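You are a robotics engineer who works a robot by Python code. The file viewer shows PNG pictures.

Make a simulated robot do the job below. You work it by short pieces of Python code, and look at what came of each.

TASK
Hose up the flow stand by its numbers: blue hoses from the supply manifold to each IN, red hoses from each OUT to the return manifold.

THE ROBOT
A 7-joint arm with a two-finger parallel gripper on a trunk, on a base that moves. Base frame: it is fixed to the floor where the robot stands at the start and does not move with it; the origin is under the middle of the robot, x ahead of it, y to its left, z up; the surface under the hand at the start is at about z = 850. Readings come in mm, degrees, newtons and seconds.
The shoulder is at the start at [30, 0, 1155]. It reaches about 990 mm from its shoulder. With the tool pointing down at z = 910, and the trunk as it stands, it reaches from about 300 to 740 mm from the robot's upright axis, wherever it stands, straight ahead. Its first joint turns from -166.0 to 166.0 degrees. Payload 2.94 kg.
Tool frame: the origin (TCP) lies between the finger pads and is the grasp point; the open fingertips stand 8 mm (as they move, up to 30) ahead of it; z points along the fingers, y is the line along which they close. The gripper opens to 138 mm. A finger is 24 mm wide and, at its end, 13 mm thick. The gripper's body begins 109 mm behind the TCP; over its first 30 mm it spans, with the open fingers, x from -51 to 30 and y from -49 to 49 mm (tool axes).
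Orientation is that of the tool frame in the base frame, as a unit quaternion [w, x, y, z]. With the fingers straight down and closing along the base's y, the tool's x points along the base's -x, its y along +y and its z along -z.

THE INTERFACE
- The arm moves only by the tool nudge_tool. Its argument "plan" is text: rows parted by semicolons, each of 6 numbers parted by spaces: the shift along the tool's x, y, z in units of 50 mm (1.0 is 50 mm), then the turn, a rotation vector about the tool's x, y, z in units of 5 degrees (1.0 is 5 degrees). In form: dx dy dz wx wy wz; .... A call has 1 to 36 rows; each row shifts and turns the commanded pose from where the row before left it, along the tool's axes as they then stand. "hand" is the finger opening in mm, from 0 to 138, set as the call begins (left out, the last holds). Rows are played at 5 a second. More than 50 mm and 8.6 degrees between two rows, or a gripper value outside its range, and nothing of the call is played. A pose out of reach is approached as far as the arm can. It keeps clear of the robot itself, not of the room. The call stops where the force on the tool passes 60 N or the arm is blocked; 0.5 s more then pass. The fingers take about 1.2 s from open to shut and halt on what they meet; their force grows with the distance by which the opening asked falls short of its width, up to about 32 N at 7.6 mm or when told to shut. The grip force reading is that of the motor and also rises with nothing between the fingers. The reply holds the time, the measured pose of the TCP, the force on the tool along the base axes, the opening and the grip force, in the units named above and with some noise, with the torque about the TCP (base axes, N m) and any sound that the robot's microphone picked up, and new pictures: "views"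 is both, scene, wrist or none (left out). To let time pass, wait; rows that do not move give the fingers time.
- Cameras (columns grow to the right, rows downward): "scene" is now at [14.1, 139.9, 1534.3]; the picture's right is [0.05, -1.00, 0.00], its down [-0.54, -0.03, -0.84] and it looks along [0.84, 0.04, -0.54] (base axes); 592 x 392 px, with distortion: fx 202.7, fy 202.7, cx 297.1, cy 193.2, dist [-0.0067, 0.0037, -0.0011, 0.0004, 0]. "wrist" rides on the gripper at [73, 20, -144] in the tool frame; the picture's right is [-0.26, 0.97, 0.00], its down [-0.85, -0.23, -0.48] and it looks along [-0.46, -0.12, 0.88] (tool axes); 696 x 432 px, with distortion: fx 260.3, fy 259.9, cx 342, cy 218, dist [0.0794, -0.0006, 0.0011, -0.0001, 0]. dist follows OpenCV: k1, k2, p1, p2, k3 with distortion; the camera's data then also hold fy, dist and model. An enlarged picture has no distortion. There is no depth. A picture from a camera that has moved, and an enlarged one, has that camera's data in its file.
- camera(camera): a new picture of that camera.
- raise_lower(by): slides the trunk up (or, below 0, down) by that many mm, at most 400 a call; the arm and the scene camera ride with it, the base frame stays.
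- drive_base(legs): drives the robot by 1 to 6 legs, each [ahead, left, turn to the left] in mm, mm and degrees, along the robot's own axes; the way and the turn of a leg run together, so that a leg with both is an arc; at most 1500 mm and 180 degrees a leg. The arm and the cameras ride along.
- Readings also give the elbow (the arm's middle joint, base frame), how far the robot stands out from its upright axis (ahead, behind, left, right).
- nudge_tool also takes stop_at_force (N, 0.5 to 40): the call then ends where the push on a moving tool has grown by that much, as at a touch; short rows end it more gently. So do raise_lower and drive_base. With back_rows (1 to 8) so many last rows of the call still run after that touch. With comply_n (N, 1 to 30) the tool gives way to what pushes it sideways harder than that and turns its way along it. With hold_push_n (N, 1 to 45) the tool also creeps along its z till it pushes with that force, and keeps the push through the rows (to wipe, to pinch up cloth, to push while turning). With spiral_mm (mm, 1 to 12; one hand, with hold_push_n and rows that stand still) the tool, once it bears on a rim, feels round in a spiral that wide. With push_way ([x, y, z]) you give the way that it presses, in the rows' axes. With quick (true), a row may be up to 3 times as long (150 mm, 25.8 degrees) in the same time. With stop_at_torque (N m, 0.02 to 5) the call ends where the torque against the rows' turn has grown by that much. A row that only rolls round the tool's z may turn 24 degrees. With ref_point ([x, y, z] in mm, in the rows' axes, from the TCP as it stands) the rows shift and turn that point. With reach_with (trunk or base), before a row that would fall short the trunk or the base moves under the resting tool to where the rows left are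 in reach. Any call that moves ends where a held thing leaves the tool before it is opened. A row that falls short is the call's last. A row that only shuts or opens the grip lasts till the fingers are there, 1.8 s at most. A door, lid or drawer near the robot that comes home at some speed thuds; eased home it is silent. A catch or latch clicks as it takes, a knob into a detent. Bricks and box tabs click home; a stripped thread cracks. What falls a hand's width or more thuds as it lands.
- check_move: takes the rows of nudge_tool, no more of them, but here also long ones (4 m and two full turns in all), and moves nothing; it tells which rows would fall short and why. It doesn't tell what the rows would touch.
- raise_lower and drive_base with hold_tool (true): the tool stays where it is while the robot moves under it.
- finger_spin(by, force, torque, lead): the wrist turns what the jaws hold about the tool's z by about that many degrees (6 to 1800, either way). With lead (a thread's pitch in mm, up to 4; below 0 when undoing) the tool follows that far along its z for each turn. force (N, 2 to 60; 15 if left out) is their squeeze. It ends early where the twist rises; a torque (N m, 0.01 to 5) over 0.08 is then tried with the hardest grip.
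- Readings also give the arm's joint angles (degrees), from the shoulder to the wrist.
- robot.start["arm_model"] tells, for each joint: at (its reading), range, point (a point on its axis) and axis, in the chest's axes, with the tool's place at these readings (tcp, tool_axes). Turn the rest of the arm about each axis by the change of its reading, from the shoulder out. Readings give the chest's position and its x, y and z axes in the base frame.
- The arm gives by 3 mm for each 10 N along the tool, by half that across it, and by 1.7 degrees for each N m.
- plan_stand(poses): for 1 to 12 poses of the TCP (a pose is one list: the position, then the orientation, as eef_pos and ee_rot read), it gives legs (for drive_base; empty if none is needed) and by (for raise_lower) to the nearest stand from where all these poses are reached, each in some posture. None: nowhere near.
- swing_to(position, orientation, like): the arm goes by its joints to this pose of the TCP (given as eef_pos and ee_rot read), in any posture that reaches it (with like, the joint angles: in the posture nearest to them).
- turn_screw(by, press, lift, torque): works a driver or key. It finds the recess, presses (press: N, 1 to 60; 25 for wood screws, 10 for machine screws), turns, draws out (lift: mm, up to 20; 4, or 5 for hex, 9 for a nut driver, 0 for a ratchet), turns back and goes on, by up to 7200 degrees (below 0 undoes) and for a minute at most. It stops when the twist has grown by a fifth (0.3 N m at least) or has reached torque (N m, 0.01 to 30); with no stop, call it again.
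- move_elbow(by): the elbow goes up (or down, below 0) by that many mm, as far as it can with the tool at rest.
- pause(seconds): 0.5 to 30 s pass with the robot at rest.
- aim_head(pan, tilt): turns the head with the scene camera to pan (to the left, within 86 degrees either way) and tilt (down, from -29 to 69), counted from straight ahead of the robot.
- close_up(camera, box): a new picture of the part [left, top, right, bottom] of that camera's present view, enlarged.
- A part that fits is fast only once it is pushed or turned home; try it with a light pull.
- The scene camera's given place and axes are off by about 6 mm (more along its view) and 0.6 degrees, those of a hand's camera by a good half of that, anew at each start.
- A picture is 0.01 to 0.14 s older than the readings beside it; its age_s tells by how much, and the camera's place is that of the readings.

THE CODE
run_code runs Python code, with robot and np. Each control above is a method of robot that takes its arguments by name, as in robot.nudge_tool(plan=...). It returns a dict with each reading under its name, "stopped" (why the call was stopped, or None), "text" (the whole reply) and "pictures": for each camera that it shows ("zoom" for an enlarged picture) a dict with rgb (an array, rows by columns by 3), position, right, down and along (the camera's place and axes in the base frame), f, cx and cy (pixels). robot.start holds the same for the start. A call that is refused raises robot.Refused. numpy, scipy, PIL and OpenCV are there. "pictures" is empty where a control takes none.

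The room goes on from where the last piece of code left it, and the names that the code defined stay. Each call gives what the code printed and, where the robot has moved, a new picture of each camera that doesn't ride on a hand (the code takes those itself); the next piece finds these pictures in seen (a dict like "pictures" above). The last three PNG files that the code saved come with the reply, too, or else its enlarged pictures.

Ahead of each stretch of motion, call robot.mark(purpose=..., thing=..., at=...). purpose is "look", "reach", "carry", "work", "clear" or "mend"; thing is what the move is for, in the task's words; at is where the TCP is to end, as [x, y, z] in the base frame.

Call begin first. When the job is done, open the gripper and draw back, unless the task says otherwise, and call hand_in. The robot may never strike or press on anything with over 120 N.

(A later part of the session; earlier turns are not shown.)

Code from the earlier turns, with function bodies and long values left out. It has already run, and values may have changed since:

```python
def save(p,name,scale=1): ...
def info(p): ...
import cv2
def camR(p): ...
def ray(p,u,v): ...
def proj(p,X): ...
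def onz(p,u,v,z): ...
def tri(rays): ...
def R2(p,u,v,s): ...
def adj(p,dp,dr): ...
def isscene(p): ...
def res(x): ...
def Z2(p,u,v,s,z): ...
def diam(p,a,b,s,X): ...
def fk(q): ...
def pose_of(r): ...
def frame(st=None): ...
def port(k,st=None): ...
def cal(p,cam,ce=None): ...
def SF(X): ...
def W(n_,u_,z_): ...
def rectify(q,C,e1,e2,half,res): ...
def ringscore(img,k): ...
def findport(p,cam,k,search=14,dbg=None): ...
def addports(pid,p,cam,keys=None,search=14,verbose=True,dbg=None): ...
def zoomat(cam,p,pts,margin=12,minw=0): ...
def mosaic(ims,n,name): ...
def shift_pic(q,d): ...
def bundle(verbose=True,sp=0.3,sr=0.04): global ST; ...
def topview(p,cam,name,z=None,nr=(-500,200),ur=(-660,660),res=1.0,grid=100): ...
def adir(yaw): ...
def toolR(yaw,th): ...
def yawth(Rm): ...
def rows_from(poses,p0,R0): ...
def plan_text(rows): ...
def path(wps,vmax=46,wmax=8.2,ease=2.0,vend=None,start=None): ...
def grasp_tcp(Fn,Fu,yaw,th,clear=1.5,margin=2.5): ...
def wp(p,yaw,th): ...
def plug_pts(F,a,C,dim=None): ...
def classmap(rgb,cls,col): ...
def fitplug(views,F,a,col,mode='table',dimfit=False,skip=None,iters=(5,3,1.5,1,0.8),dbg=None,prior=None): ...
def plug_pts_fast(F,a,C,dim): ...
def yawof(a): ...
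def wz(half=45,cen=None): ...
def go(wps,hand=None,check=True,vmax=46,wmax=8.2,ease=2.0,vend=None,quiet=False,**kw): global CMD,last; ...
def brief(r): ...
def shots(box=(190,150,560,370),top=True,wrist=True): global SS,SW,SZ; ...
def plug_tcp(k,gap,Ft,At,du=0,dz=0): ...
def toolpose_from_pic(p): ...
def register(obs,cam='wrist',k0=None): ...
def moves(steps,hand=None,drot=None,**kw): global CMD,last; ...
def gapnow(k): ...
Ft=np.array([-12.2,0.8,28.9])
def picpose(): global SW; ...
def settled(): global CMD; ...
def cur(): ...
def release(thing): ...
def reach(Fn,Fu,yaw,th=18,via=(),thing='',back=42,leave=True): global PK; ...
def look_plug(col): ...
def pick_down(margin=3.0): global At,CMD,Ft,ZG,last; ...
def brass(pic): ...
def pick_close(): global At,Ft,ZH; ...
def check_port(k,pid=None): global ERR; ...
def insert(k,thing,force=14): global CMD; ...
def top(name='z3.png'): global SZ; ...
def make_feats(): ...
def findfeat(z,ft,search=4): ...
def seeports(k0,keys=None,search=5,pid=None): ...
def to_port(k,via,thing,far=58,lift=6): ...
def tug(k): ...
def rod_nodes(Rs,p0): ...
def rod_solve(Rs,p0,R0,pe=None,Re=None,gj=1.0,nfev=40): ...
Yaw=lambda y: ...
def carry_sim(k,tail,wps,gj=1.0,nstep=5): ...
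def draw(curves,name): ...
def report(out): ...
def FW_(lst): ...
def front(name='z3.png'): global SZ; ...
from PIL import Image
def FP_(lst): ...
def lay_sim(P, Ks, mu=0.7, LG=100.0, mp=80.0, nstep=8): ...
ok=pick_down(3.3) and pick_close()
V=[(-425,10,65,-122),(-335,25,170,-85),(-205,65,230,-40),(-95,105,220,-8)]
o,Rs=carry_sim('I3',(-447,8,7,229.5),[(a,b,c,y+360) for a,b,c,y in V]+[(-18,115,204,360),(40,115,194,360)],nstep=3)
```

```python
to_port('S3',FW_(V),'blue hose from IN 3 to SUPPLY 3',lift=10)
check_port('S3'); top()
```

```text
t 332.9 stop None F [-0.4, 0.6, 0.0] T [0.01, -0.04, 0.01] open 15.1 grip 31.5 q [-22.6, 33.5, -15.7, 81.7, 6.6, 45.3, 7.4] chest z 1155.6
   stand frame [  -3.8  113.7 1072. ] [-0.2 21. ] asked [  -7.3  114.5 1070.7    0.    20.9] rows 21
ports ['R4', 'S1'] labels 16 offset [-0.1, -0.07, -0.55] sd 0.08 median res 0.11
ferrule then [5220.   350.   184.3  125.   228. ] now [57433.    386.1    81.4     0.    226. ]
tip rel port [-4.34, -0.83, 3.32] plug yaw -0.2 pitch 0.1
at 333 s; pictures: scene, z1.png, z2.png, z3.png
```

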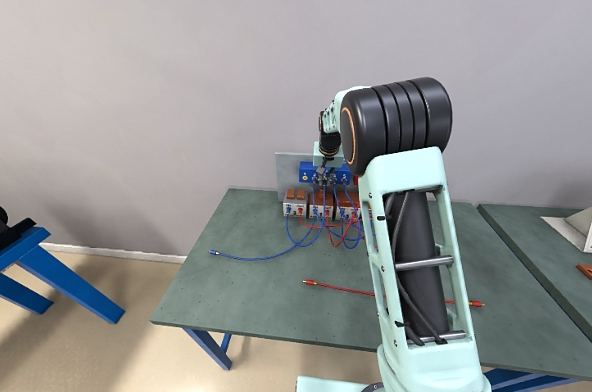

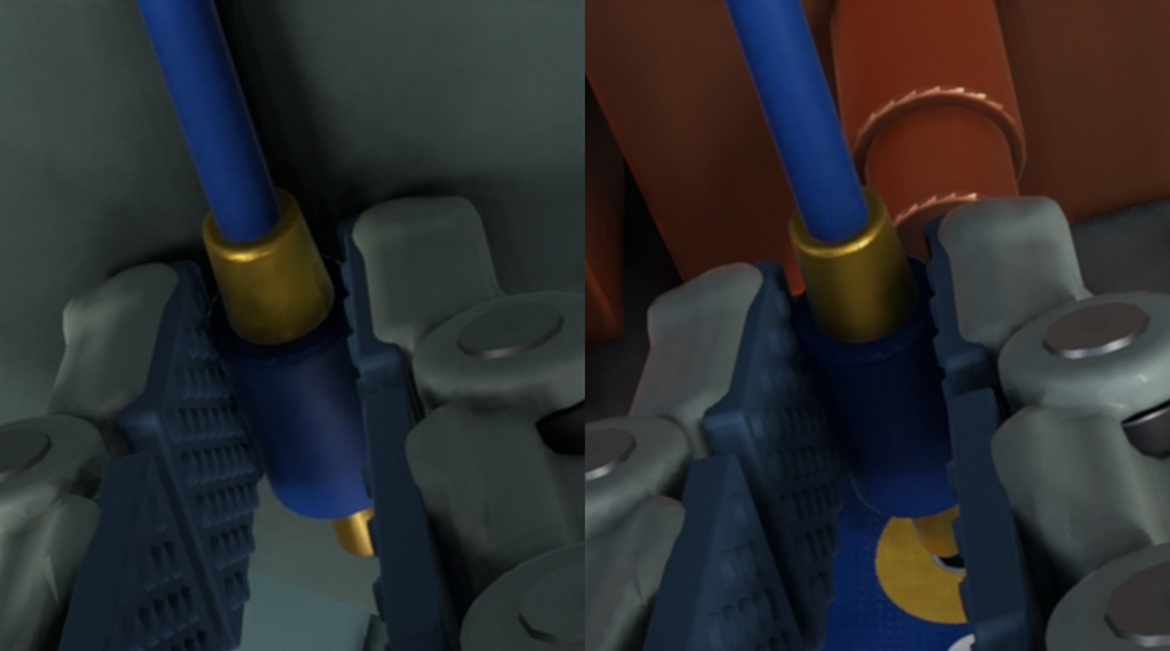

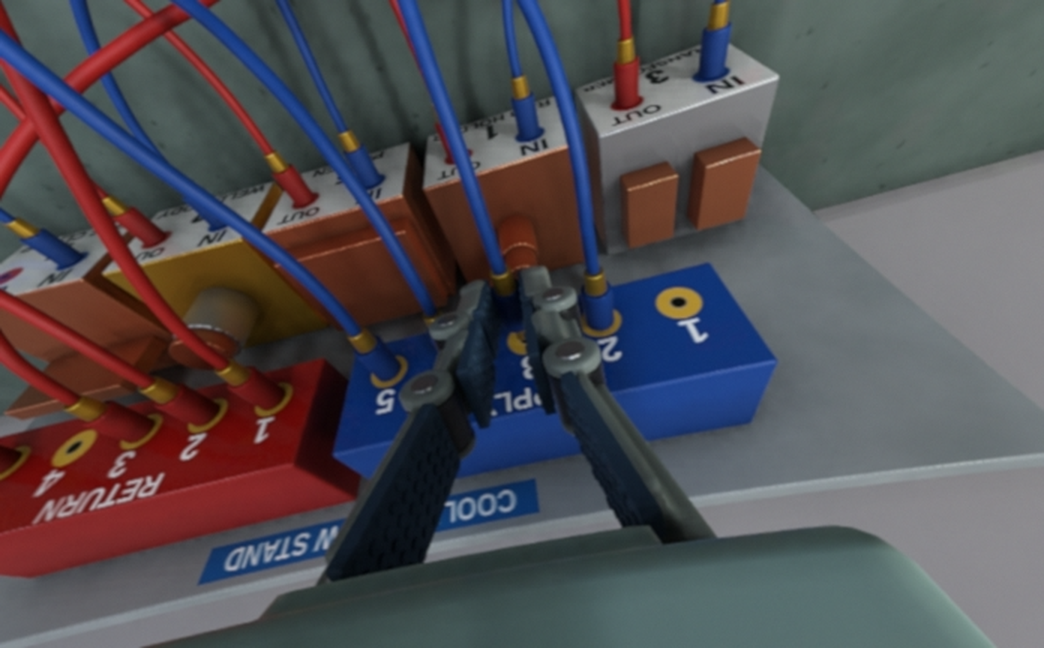

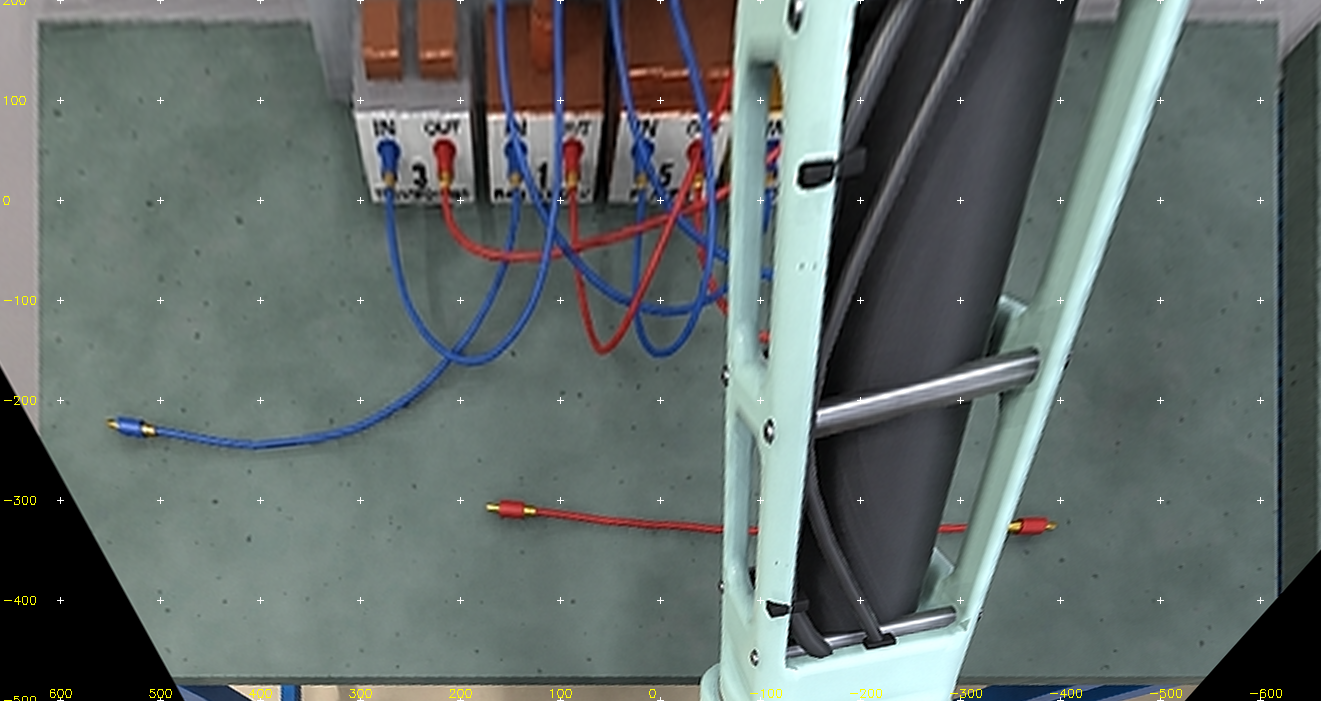

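```python
print(insert('S3','blue hose plug into SUPPLY 3') and tug('S3'))
top()
o,Rs=carry_sim('I1',(-225,538,7,78),[(-230,510,130,76),(-200,370,260,45),(-120,230,250,12),(-18,195,204,0),(40,195,194,0)],nstep=3)
for P,q in o[::3]: print(q.round(),'min n',P[:,0].min().round(),'u range',P[:,1].min().round(),P[:,1].max().round())
print(o[-1][0].round())
```

```text
t 335.9 stop stopped in row 12: the force on the tool changed by as much as was asked; the commanded pose now lies on the row's line, as far along as the tool got F [-3.3, -1.3, 1.4] T [-0.05, 0.05, -0.03] open 14.7 grip 31.7 q [-21.0, 37.1, -14.8, 76.1, 7.1, 47.9, 6.6] chest z 1155.6
   >> heard: snap
   F(n,u,z) [-3.5 -0.1  1.4]
ports ['R4', 'S1'] labels 15 offset [-0.21, -0.99, -0.19] sd 0.08 median res 0.16
sleeve front rel port [-0.24, 0.1, -0.22]
ports ['R4', 'S1'] labels 15 offset [-0.21, -0.99, -0.19] sd 0.08 median res 0.15
t 337.0 stop None F [2.3, -0.9, -0.8] T [-0.01, -0.01, -0.05] open 14.7 grip 32.1 q [-21.3, 36.5, -15.0, 77.1, 6.9, 46.8, 6.8] chest z 1155.6
   >> mean force: [2.03, -0.93, -0.2]
   F(n,u,z) [ 1.9 -1.6 -0.8]
ports ['R4', 'S1'] labels 10 offset [-0.82, -1.13, -1.37] sd 0.12 median res 0.13
pull 1.6 N, plug moved -0.07 mm
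True
[-225.  538.    7.   78.] min n -240.0 u range 144.0 504.0
[-230.  510.  130.   76.] min n -243.0 u range 144.0 476.0
[-200.  370.  260.   45.] min n -255.0 u range 144.0 345.0
[-120.  230.  250.   12.] min n -235.0 u range 143.0 223.0
[-18. 195. 204.   0.] min n -199.0 u range 137.0 234.0
[ 40. 195. 194.   0.] min n -161.0 u range 142.0 260.0
[[ -35.  144.   50.]
 [ -73.  142.   41.]
 [-108.  145.   24.]
 [-140.  161.    8.]
 [-161.  194.    3.]
 [-161.  231.   12.]
 [-144.  256.   36.]
 [-120.  260.   67.]
 [ -98.  250.   98.]
 [ -78.  234.  127.]
 [ -57.  217.  155.]
 [ -31.  203.  180.]
 [   5.  195.  194.]]
at 337 s; pictures: scene, z1.png, z3.png
```

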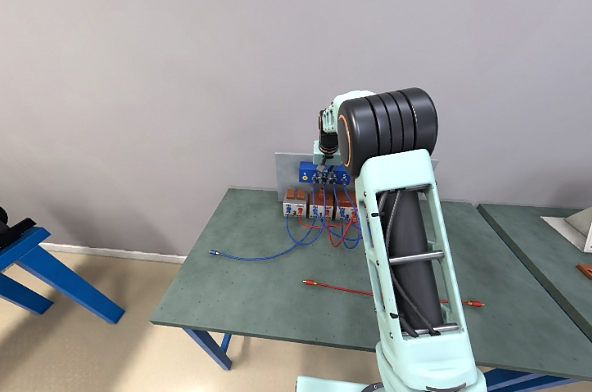

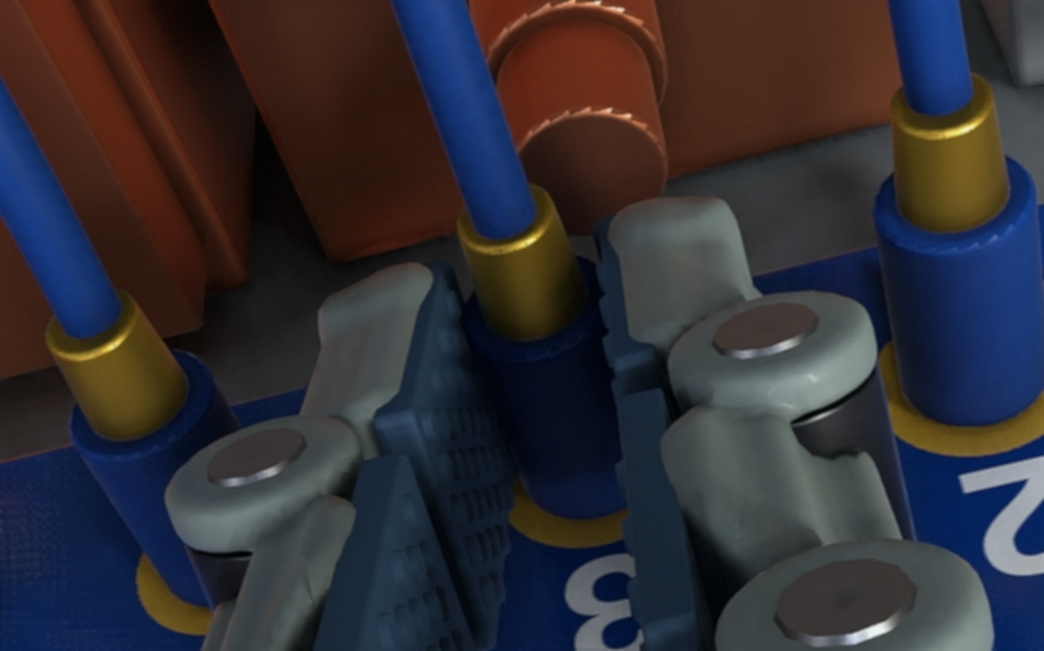

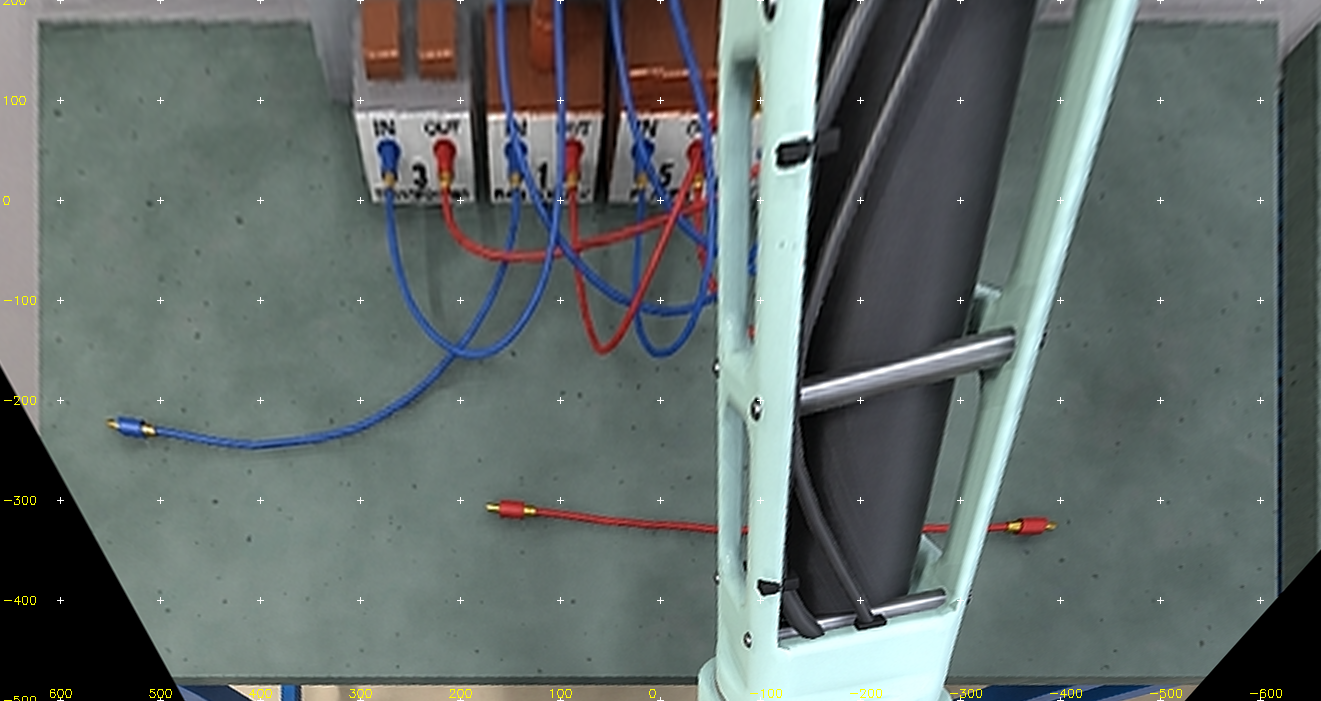

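```python
d,(pt,Rt)=seeports('S3');e0=SF(pt+Rt@Ft-d)-SF(port('S3'))
r=moves([(-1.5,0,0),(0,0,0),(0,0,0)]);d,(pt,Rt)=seeports('S3');e1=SF(pt+Rt@Ft-d)-SF(port('S3'));print(e0,e1)
assert abs(e1[0]-e0[0])<0.7
release('blue hose plug in SUPPLY 3')
reach(-225,538,78,th=18,via=[(-90,190,1115,12,19),(-195,400,1060,58,18)],thing='free end of the blue hose of IN 1')
nm,er=look_plug('b'); top()
```

```text
ports ['R4', 'S1'] labels 10 offset [-0.82, -1.13, -1.37] sd 0.12 median res 0.13
t 337.7 stop None F [5.8, 0.4, -1.4] T [-0.02, -0.1, -0.01] open 14.7 grip 32.6 q [-21.4, 36.2, -15.0, 77.7, 6.9, 46.2, 6.8] chest z 1154.4
   >> mean force: [5.39, 0.65, -0.79]
   F(n,u,z) [ 5.6 -1.6 -1.4]
ports ['R4', 'S1'] labels 16 offset [-0.62, -0.23, 1.37] sd 0.08 median res 0.11
[-0.3  0.1 -0.3] [-0.4  0.1 -0.3]
t 339.1 stop None F [0.9, 0.1, 0.3] T [-0.01, 0.01, 0.02] open 27.7 grip 0.1 q [-21.3, 36.4, -15.0, 77.4, 6.9, 46.3, 6.8] chest z 1153.8
   >> mean force: [0.35, -0.25, -0.17]
   F(n,u,z) [ 0.9 -0.2  0.3]
t 342.8 stop None F [0.3, -0.2, -0.6] T [0.0, 0.0, -0.02] open 27.7 grip 0.0 q [-40.0, 47.5, 10.5, 82.4, 2.9, 34.9, -34.2] chest z 1154.1
   stand frame [-231.2  503.3  921.3] [78.2 18.4] asked [-232.5  502.7  921.9   78.    18. ] rows 16
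plug [-227.   536.   857.4] 81.4 56 0.1
at 343 s; pictures: scene, z1.png, z2.png, z3.png
```

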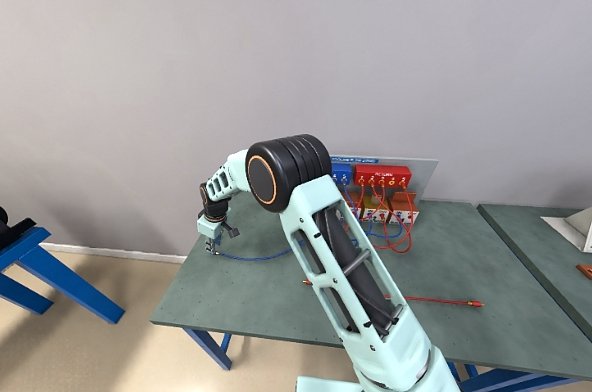

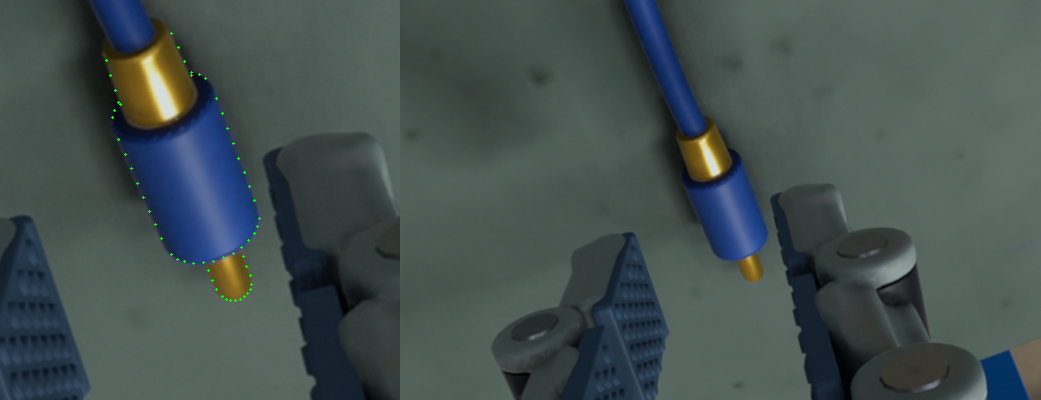

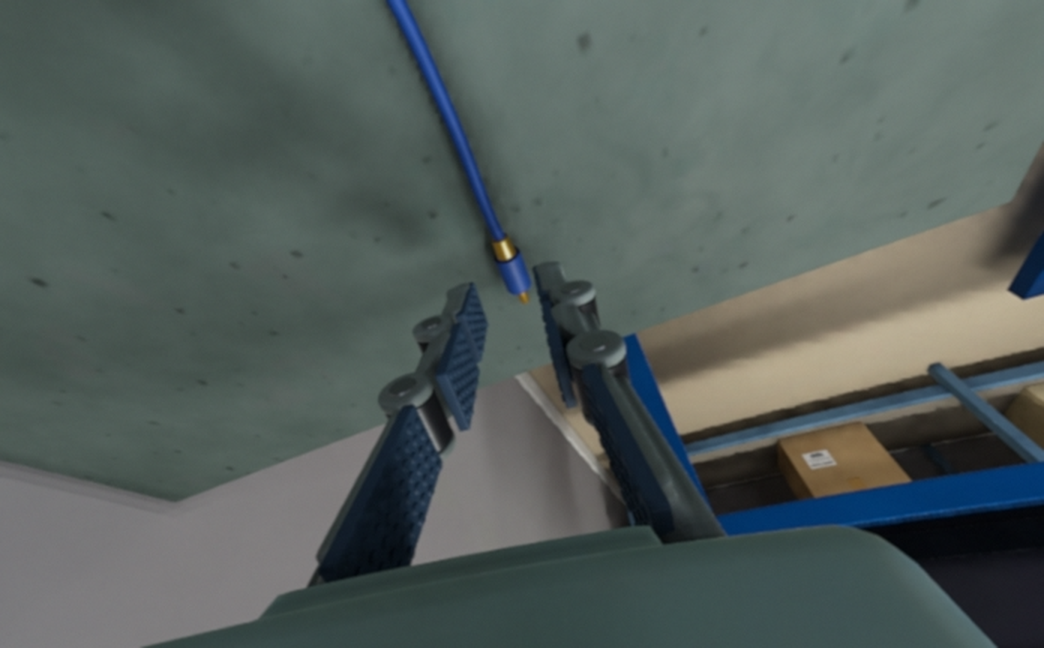

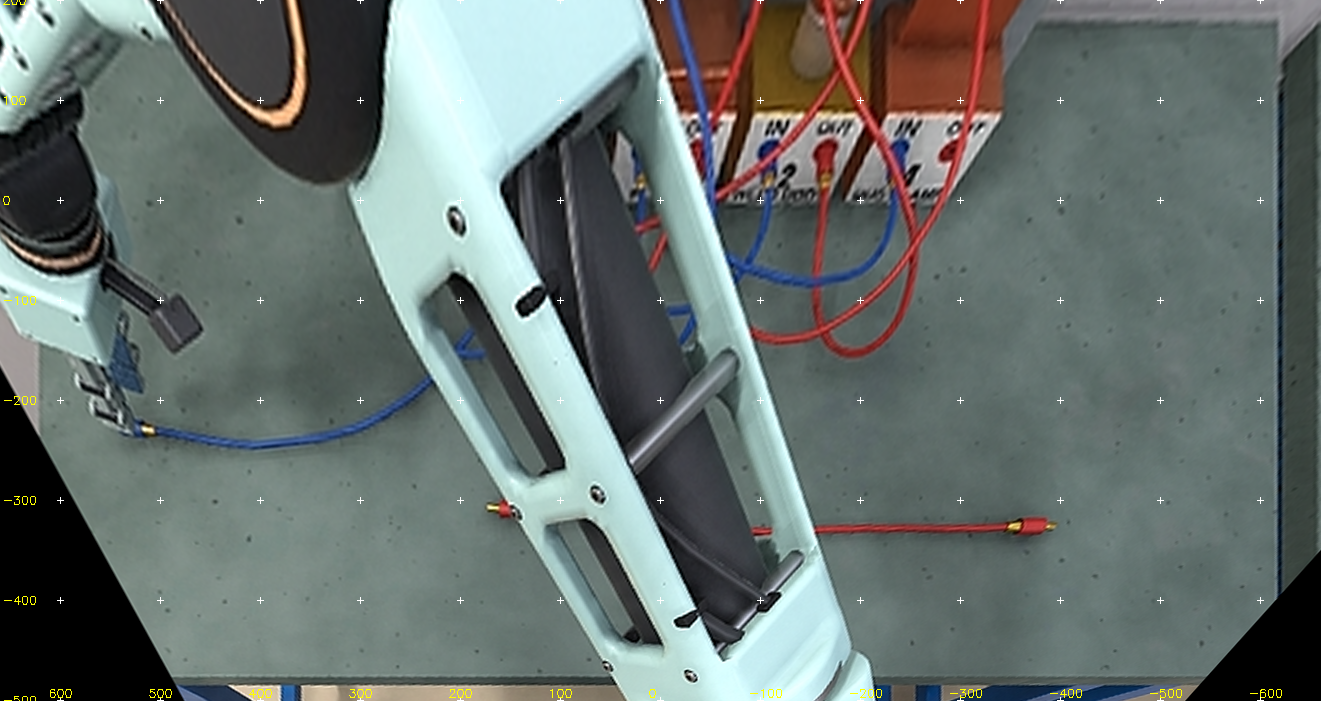

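```python
assert pick_down(3.3) and pick_close()
to_port('S1',FW_([(-228,505,65,77),(-200,385,185,48),(-110,240,225,13)]),'blue hose from IN 1 to SUPPLY 1',lift=10)
check_port('S1'); top()
```

```text
t 345.9 stop stopped in row 13: the force on the tool changed by as much as was asked; the commanded pose now lies on the row's line, as far along as the tool got F [0.3, 1.0, 0.4] T [-0.04, 0.01, -0.02] open 27.7 grip 0.0 q [-39.7, 53.0, 11.7, 79.3, 1.9, 33.3, -37.2] chest z 1154.1
axis z 857.7 Ft [-13.5   0.7  30.9] [-0.949, -0.001, 0.314] margin 1.8 58 0.06
t 346.6 stop None F [0.2, -1.4, -0.3] T [-0.02, 0.01, 0.04] open 15.3 grip 31.5 q [-39.7, 53.0, 11.7, 79.3, 1.9, 33.3, -37.2] chest z 1154.1
   >> mean force: [-0.31, 0.07, -0.16]
   F(n,u,z) [-0.3 -1.4 -0.3]
brass [[4863.   348.3  174.8  117.   220. ]
 [1037.   412.4  354.5  335.   373. ]] [[5285.   347.6  176.6  118.   221. ]
 [ 712.   407.4  356.8  339.   374. ]]
t 350.3 stop None F [-0.7, 0.3, -0.3] T [0.02, -0.05, 0.02] open 15.3 grip 31.4 q [-27.8, 38.5, -13.9, 72.8, 3.9, 52.0, 16.2] chest z 1154.1
   stand frame [  -4.9  193.2 1069.1] [ 0.1 18.3] asked [  -4.8  194.5 1070.7    0.    18.3] rows 16
ports [] labels 12 offset [0.27, -0.09, -1.03] sd 0.13 median res 0.09
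ferrule then [5285.   347.6  176.6  118.   221. ] now [54483.    185.5   117.8     0.    277. ]
tip rel port [-8.41, -1.19, 0.99] plug yaw 0.1 pitch 0.0
at 350 s; pictures: scene, z1.png, z2.png, z3.png
```

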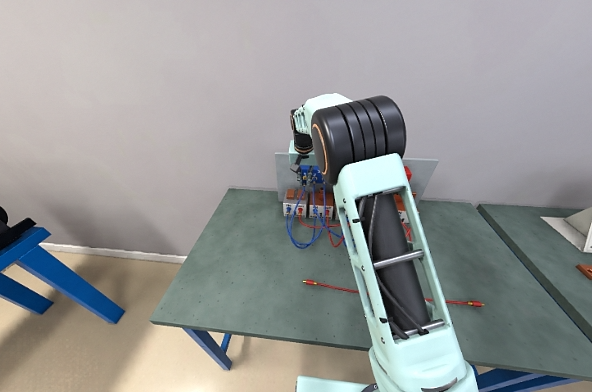

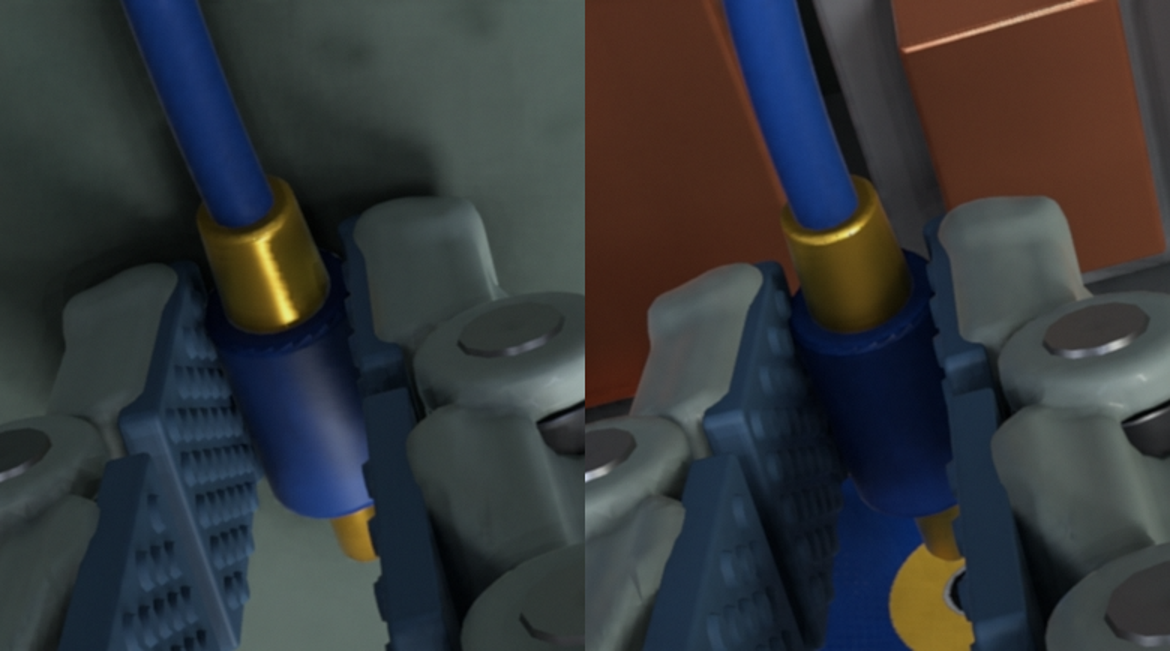

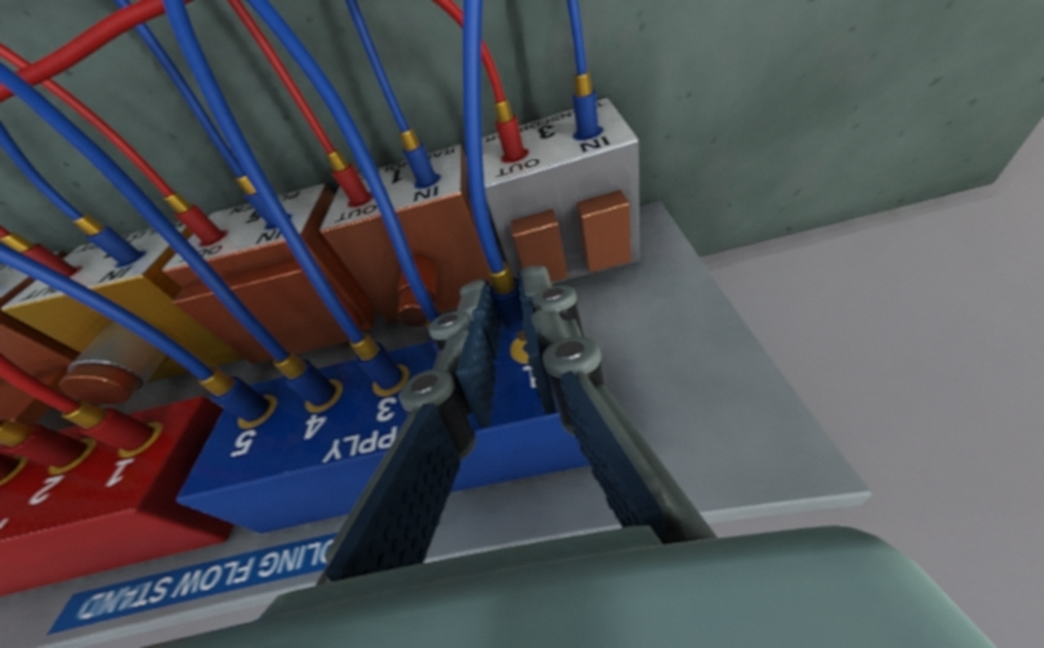

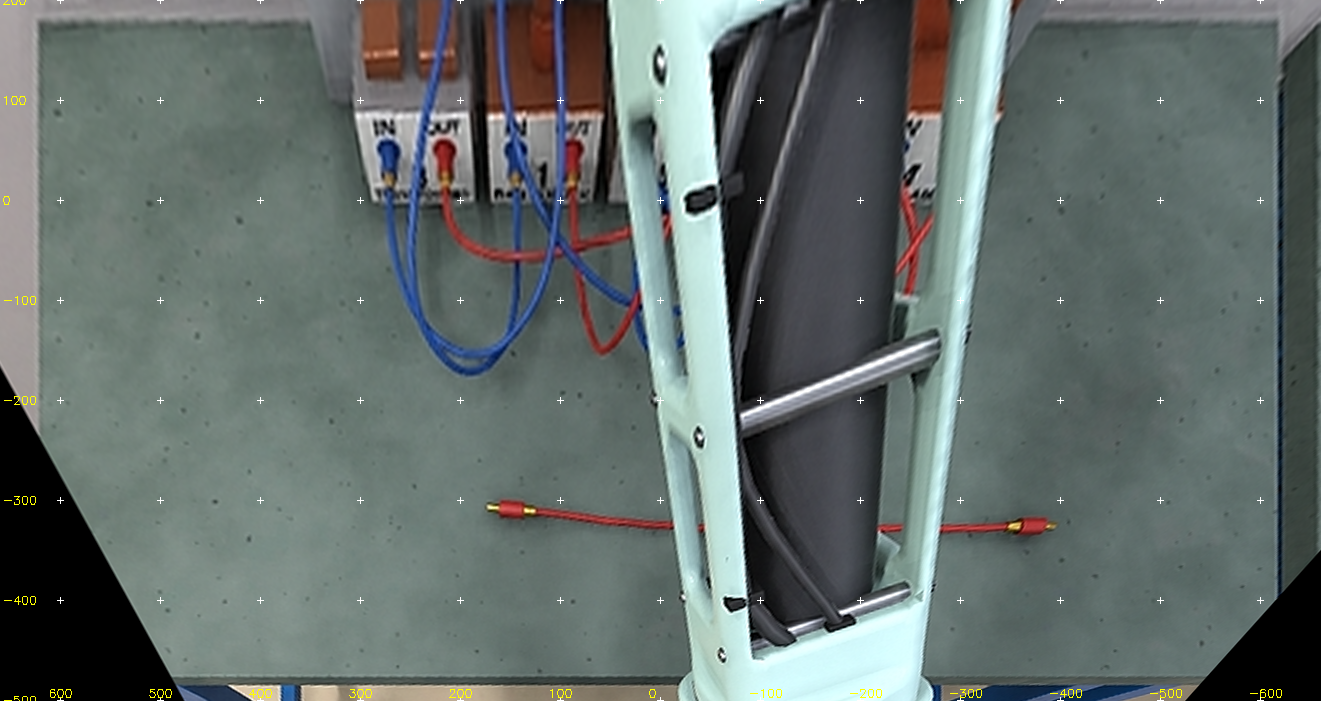

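```python
print(insert('S1','blue hose plug into SUPPLY 1') and tug('S1'))
top()
P=np.array([[-326,-382+39*i-(3 if i else 0),4] for i in range(15)],float)
ims=[]
for Ks in ([(-326,-382,7,-90),(-300,-400,50,-70),(-200,-350,75,-30),(-110,-285,65,-8),(-58,-262,56,0),(0,-262,50,0)],
           [(-326,-382,7,-90),(-300,-385,60,-65),(-190,-320,80,-25),(-58,-262,56,0),(0,-262,50,0)]):
    im=np.full((560,700,3),255,np.uint8);px=lambda X:(int(200-X[1]),int(30-X[0]))
    cv2.line(im,px((-477,500)),px((-477,-600)),(0,0,0),1)
    cv2.polylines(im,[np.array([px(x) for x in [(0,-144),(-130,-145),(-175,-190),(-130,-225),(-60,-200)]])],False,(255,0,0),2)
    for mu,col in((0.2,(0,150,0)),(0.5,(0,0,255))):
        o=lay_sim(P,Ks,mu,nstep=6);print(mu,o[0][-1].round(),o[-1][-1].round())
        cv2.polylines(im,[np.array([px(x) for x in o[-1]])],False,col,2);cv2.polylines(im,[np.array([px(x[-1]) for x in o])],False,col,1)
    ims.append(im)
Image.fromarray(np.hstack(ims)).save('z2.png')
```

```text
t 353.4 stop stopped in row 12: the force on the tool changed by as much as was asked; the commanded pose now lies on the row's line, as far along as the tool got F [-4.0, -2.9, 2.4] T [-0.03, 0.09, -0.06] open 15.3 grip 31.7 q [-26.1, 42.9, -13.3, 65.1, 4.4, 55.8, 15.7] chest z 1154.1
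   >> heard: snap
   F(n,u,z) [-4.7 -1.4  2.4]
ports [] labels 11 offset [-0.88, -0.84, 0.14] sd 0.13 median res 0.11
sleeve front rel port [-0.55, 0.15, -0.36]
ports [] labels 11 offset [-0.88, -0.84, 0.14] sd 0.13 median res 0.11
t 354.5 stop None F [2.9, 1.3, -0.8] T [0.07, -0.02, 0.02] open 15.3 grip 32.2 q [-26.4, 42.0, -13.4, 66.7, 4.3, 54.2, 15.8] chest z 1154.1
   >> mean force: [2.84, 1.76, -0.85]
   F(n,u,z) [ 3.2  0.3 -0.8]
ports [] labels 10 offset [-0.27, -0.79, -0.3] sd 0.13 median res 0.10
pull 3.3 N, plug moved -0.02 mm
True
0.2 [-326.  158.    3.] [-351.   92.    3.]
0.5 [-326.  158.    3.] [-338.  106.    3.]
0.2 [-326.  158.    3.] [-351.   94.    3.]
0.5 [-326.  158.    3.] [-337.  109.    3.]
at 355 s; pictures: scene, z1.png, z3.png, z2.png
```

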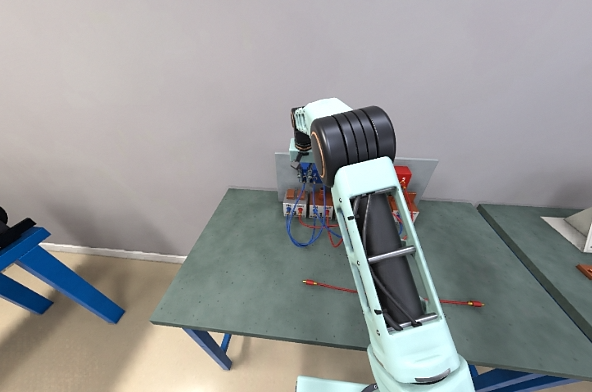

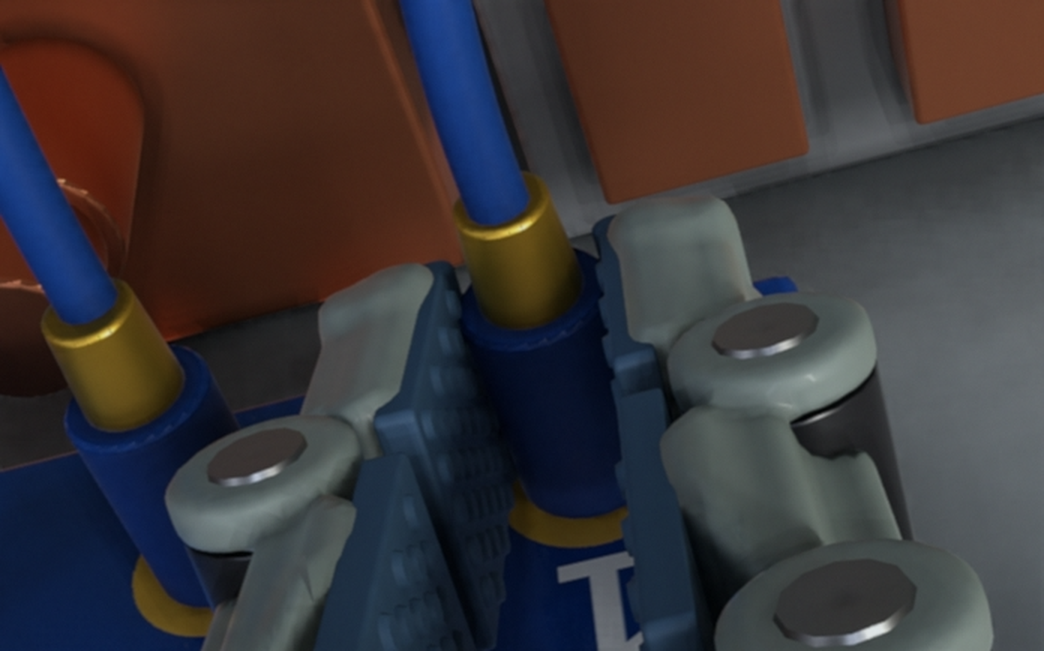

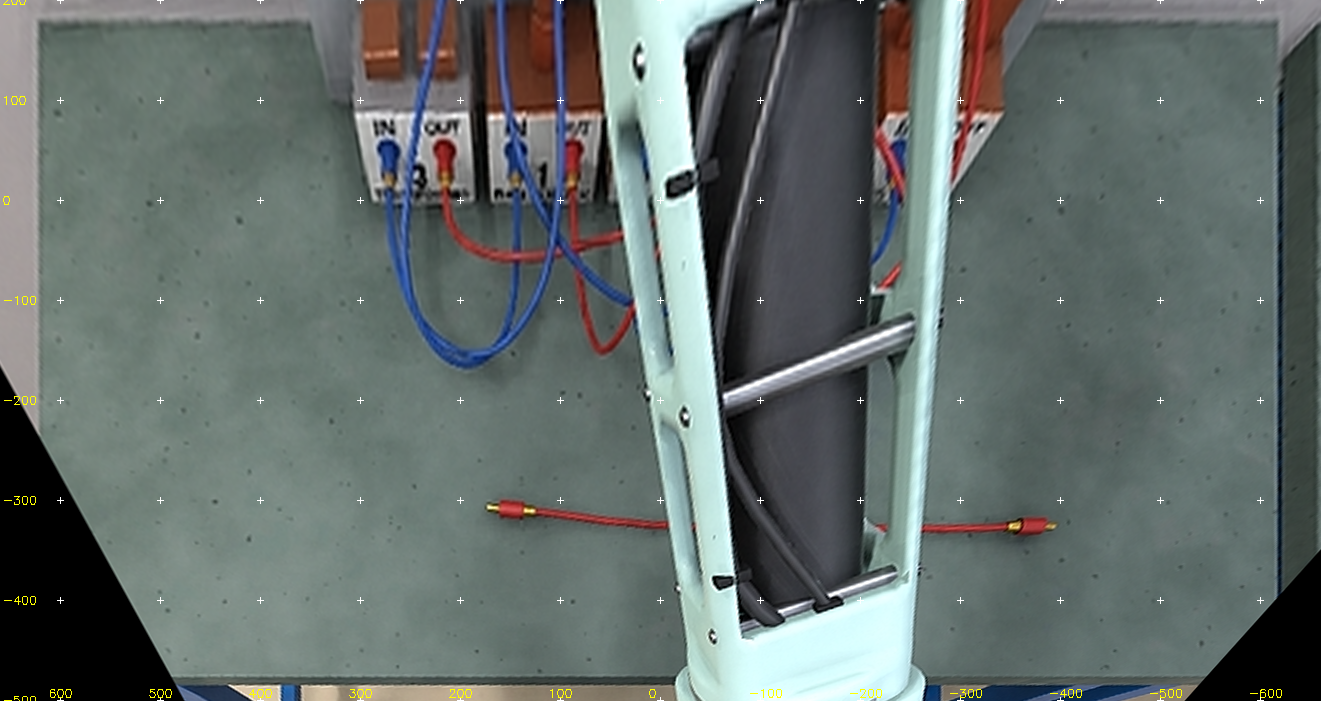

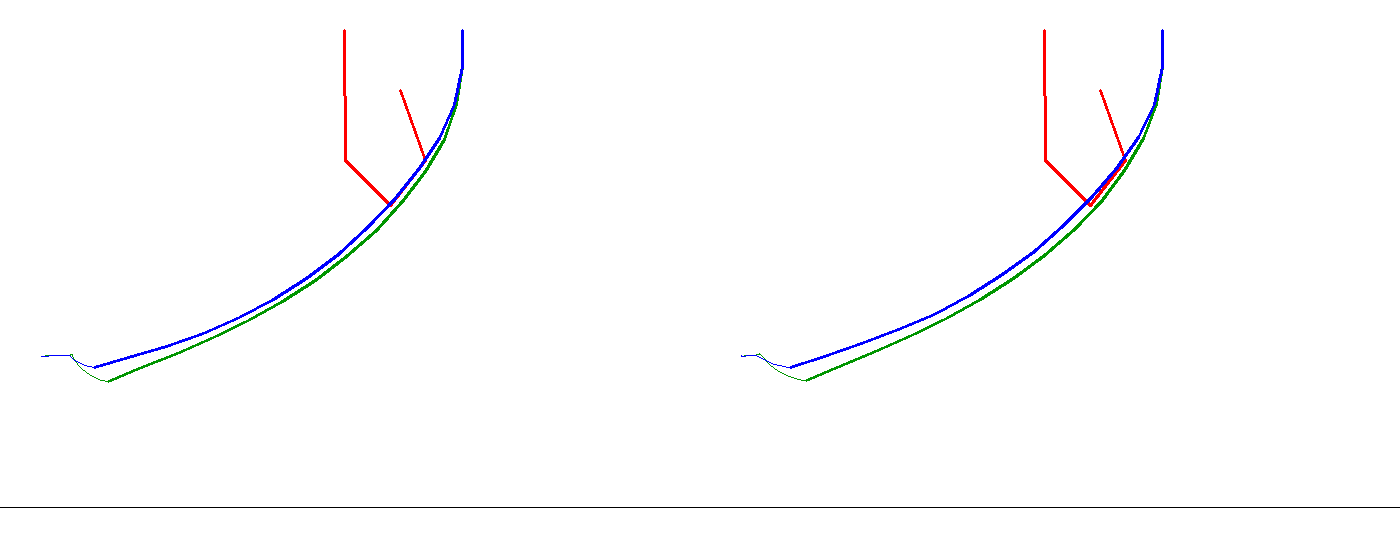

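```python
release('blue hose plug in SUPPLY 1')
reach(-326,-382,-90,th=18,via=[(-110,140,1120,-12,18),(-270,-180,1070,-62,18)],thing='red hose for OUT 4')
nm,er=look_plug('r'); top()
```

```text
t 355.1 stop None F [-0.2, -0.2, -1.4] T [0.0, 0.03, 0.02] open 28.9 grip 0.1 q [-26.6, 41.8, -13.4, 67.2, 4.2, 54.0, 15.9] chest z 1154.1
   >> mean force: [1.48, 0.59, -0.31]
   F(n,u,z) [-0.3 -0.1 -1.4]
t 359.6 stop None F [0.3, -1.0, 0.2] T [0.0, 0.01, 0.02] open 28.9 grip 0.0 q [9.9, 33.1, -34.4, 119.7, 11.4, 21.1, 41.7] chest z 1154.3
   stand frame [-321.6 -346.1  917.5] [-89.8  17.8] asked [-326.  -345.9  921.9  -90.    18. ] rows 20
plug [-328.1 -378.1  857.4] -89.6 56 0.1
at 360 s; pictures: scene, z1.png, z2.png, z3.png
```

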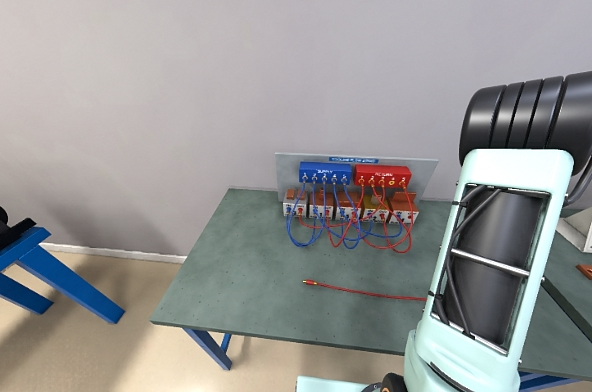

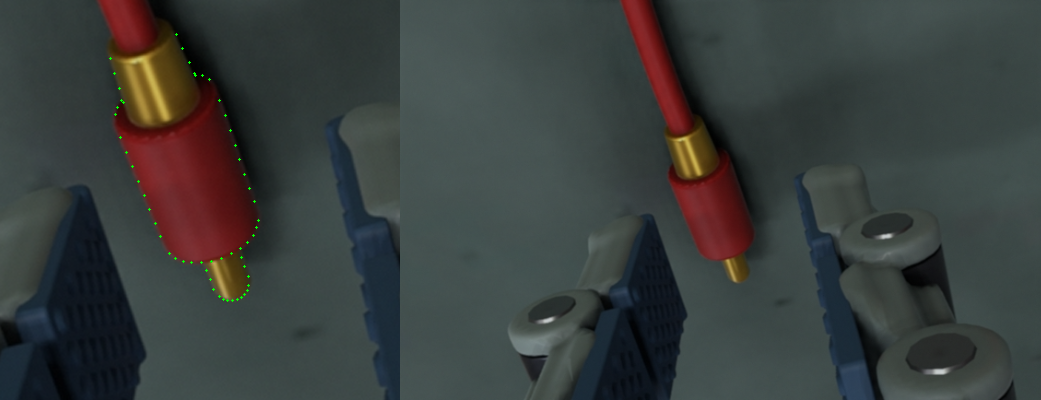

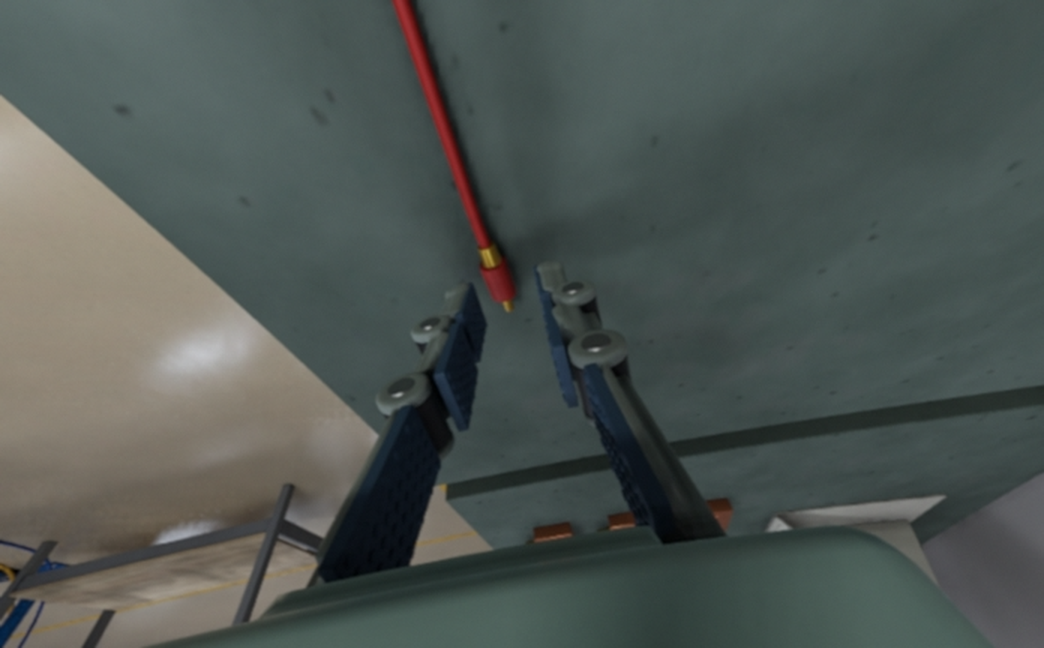

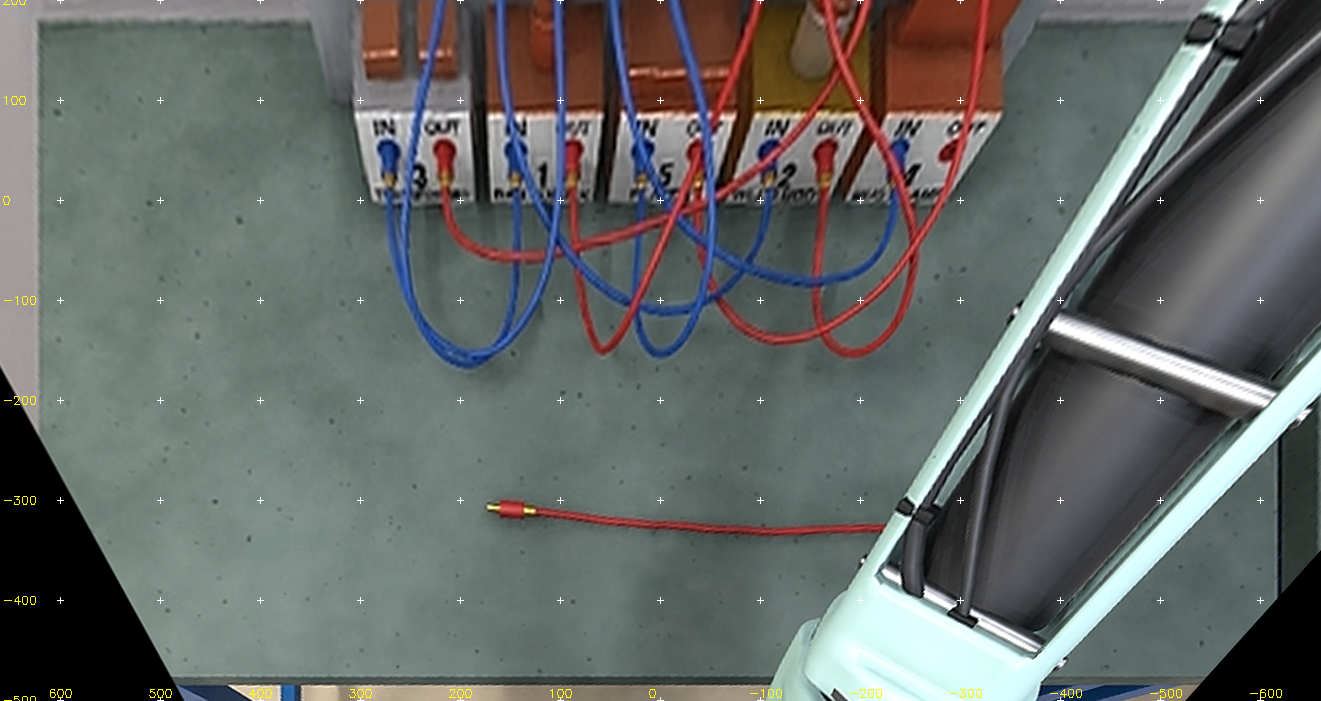

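```python
assert pick_down(3.3) and pick_close()
to_port('O4',FW_([(-305,-385,50,-74),(-210,-355,72,-34),(-115,-292,64,-9)]),'red hose to OUT 4')
check_port('O4'); top()
```

```text
t 362.5 stop stopped in row 12: the force on the tool changed by as much as was asked; the commanded pose now lies on the row's line, as far along as the tool got F [-0.1, 0.6, 1.8] T [0.01, 0.0, -0.01] open 28.9 grip 0.0 q [15.2, 36.9, -29.7, 120.3, 13.3, 15.6, 38.9] chest z 1154.3
axis z 857.1 Ft [-16.8   1.3  31.8] [-0.952, 0.001, 0.307] margin 5.2 57 0.05
t 363.5 stop None F [-0.1, -0.3, -0.1] T [-0.03, 0.01, -0.02] open 14.7 grip 32.0 q [15.1, 36.9, -29.7, 120.3, 13.3, 15.6, 38.9] chest z 1154.2
   >> mean force: [-0.09, -0.02, 0.08]
   F(n,u,z) [-0.2 -0.2 -0.1]
brass [[5679.   358.8  192.7  133.   238. ]
 [1063.   420.5  367.4  347.   386. ]] [[5676.   352.7  194.4  135.   239. ]
 [ 661.   408.9  370.8  355.   387. ]]
t 367.3 stop None F [0.0, 0.2, 0.3] T [0.0, -0.05, 0.01] open 14.7 grip 32.1 q [35.0, 46.7, 12.4, 83.1, -0.8, 34.9, -27.3] chest z 1154.3
   stand frame [ -46.9 -261.8  928. ] [ 0.3 18.1] asked [ -48.  -262.5  926.7    0.    17.9] rows 16
ports [] labels 2 offset [-0.63, -0.35, -0.09] sd 0.47 median res 0.26
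ferrule then [5676.   352.7  194.4  135.   239. ] now [5114.   353.6  193.4  135.   238. ]
tip rel port [-6.21, 1.35, 3.1] plug yaw 0.3 pitch 0.2
at 367 s; pictures: scene, z1.png, z2.png, z3.png
```

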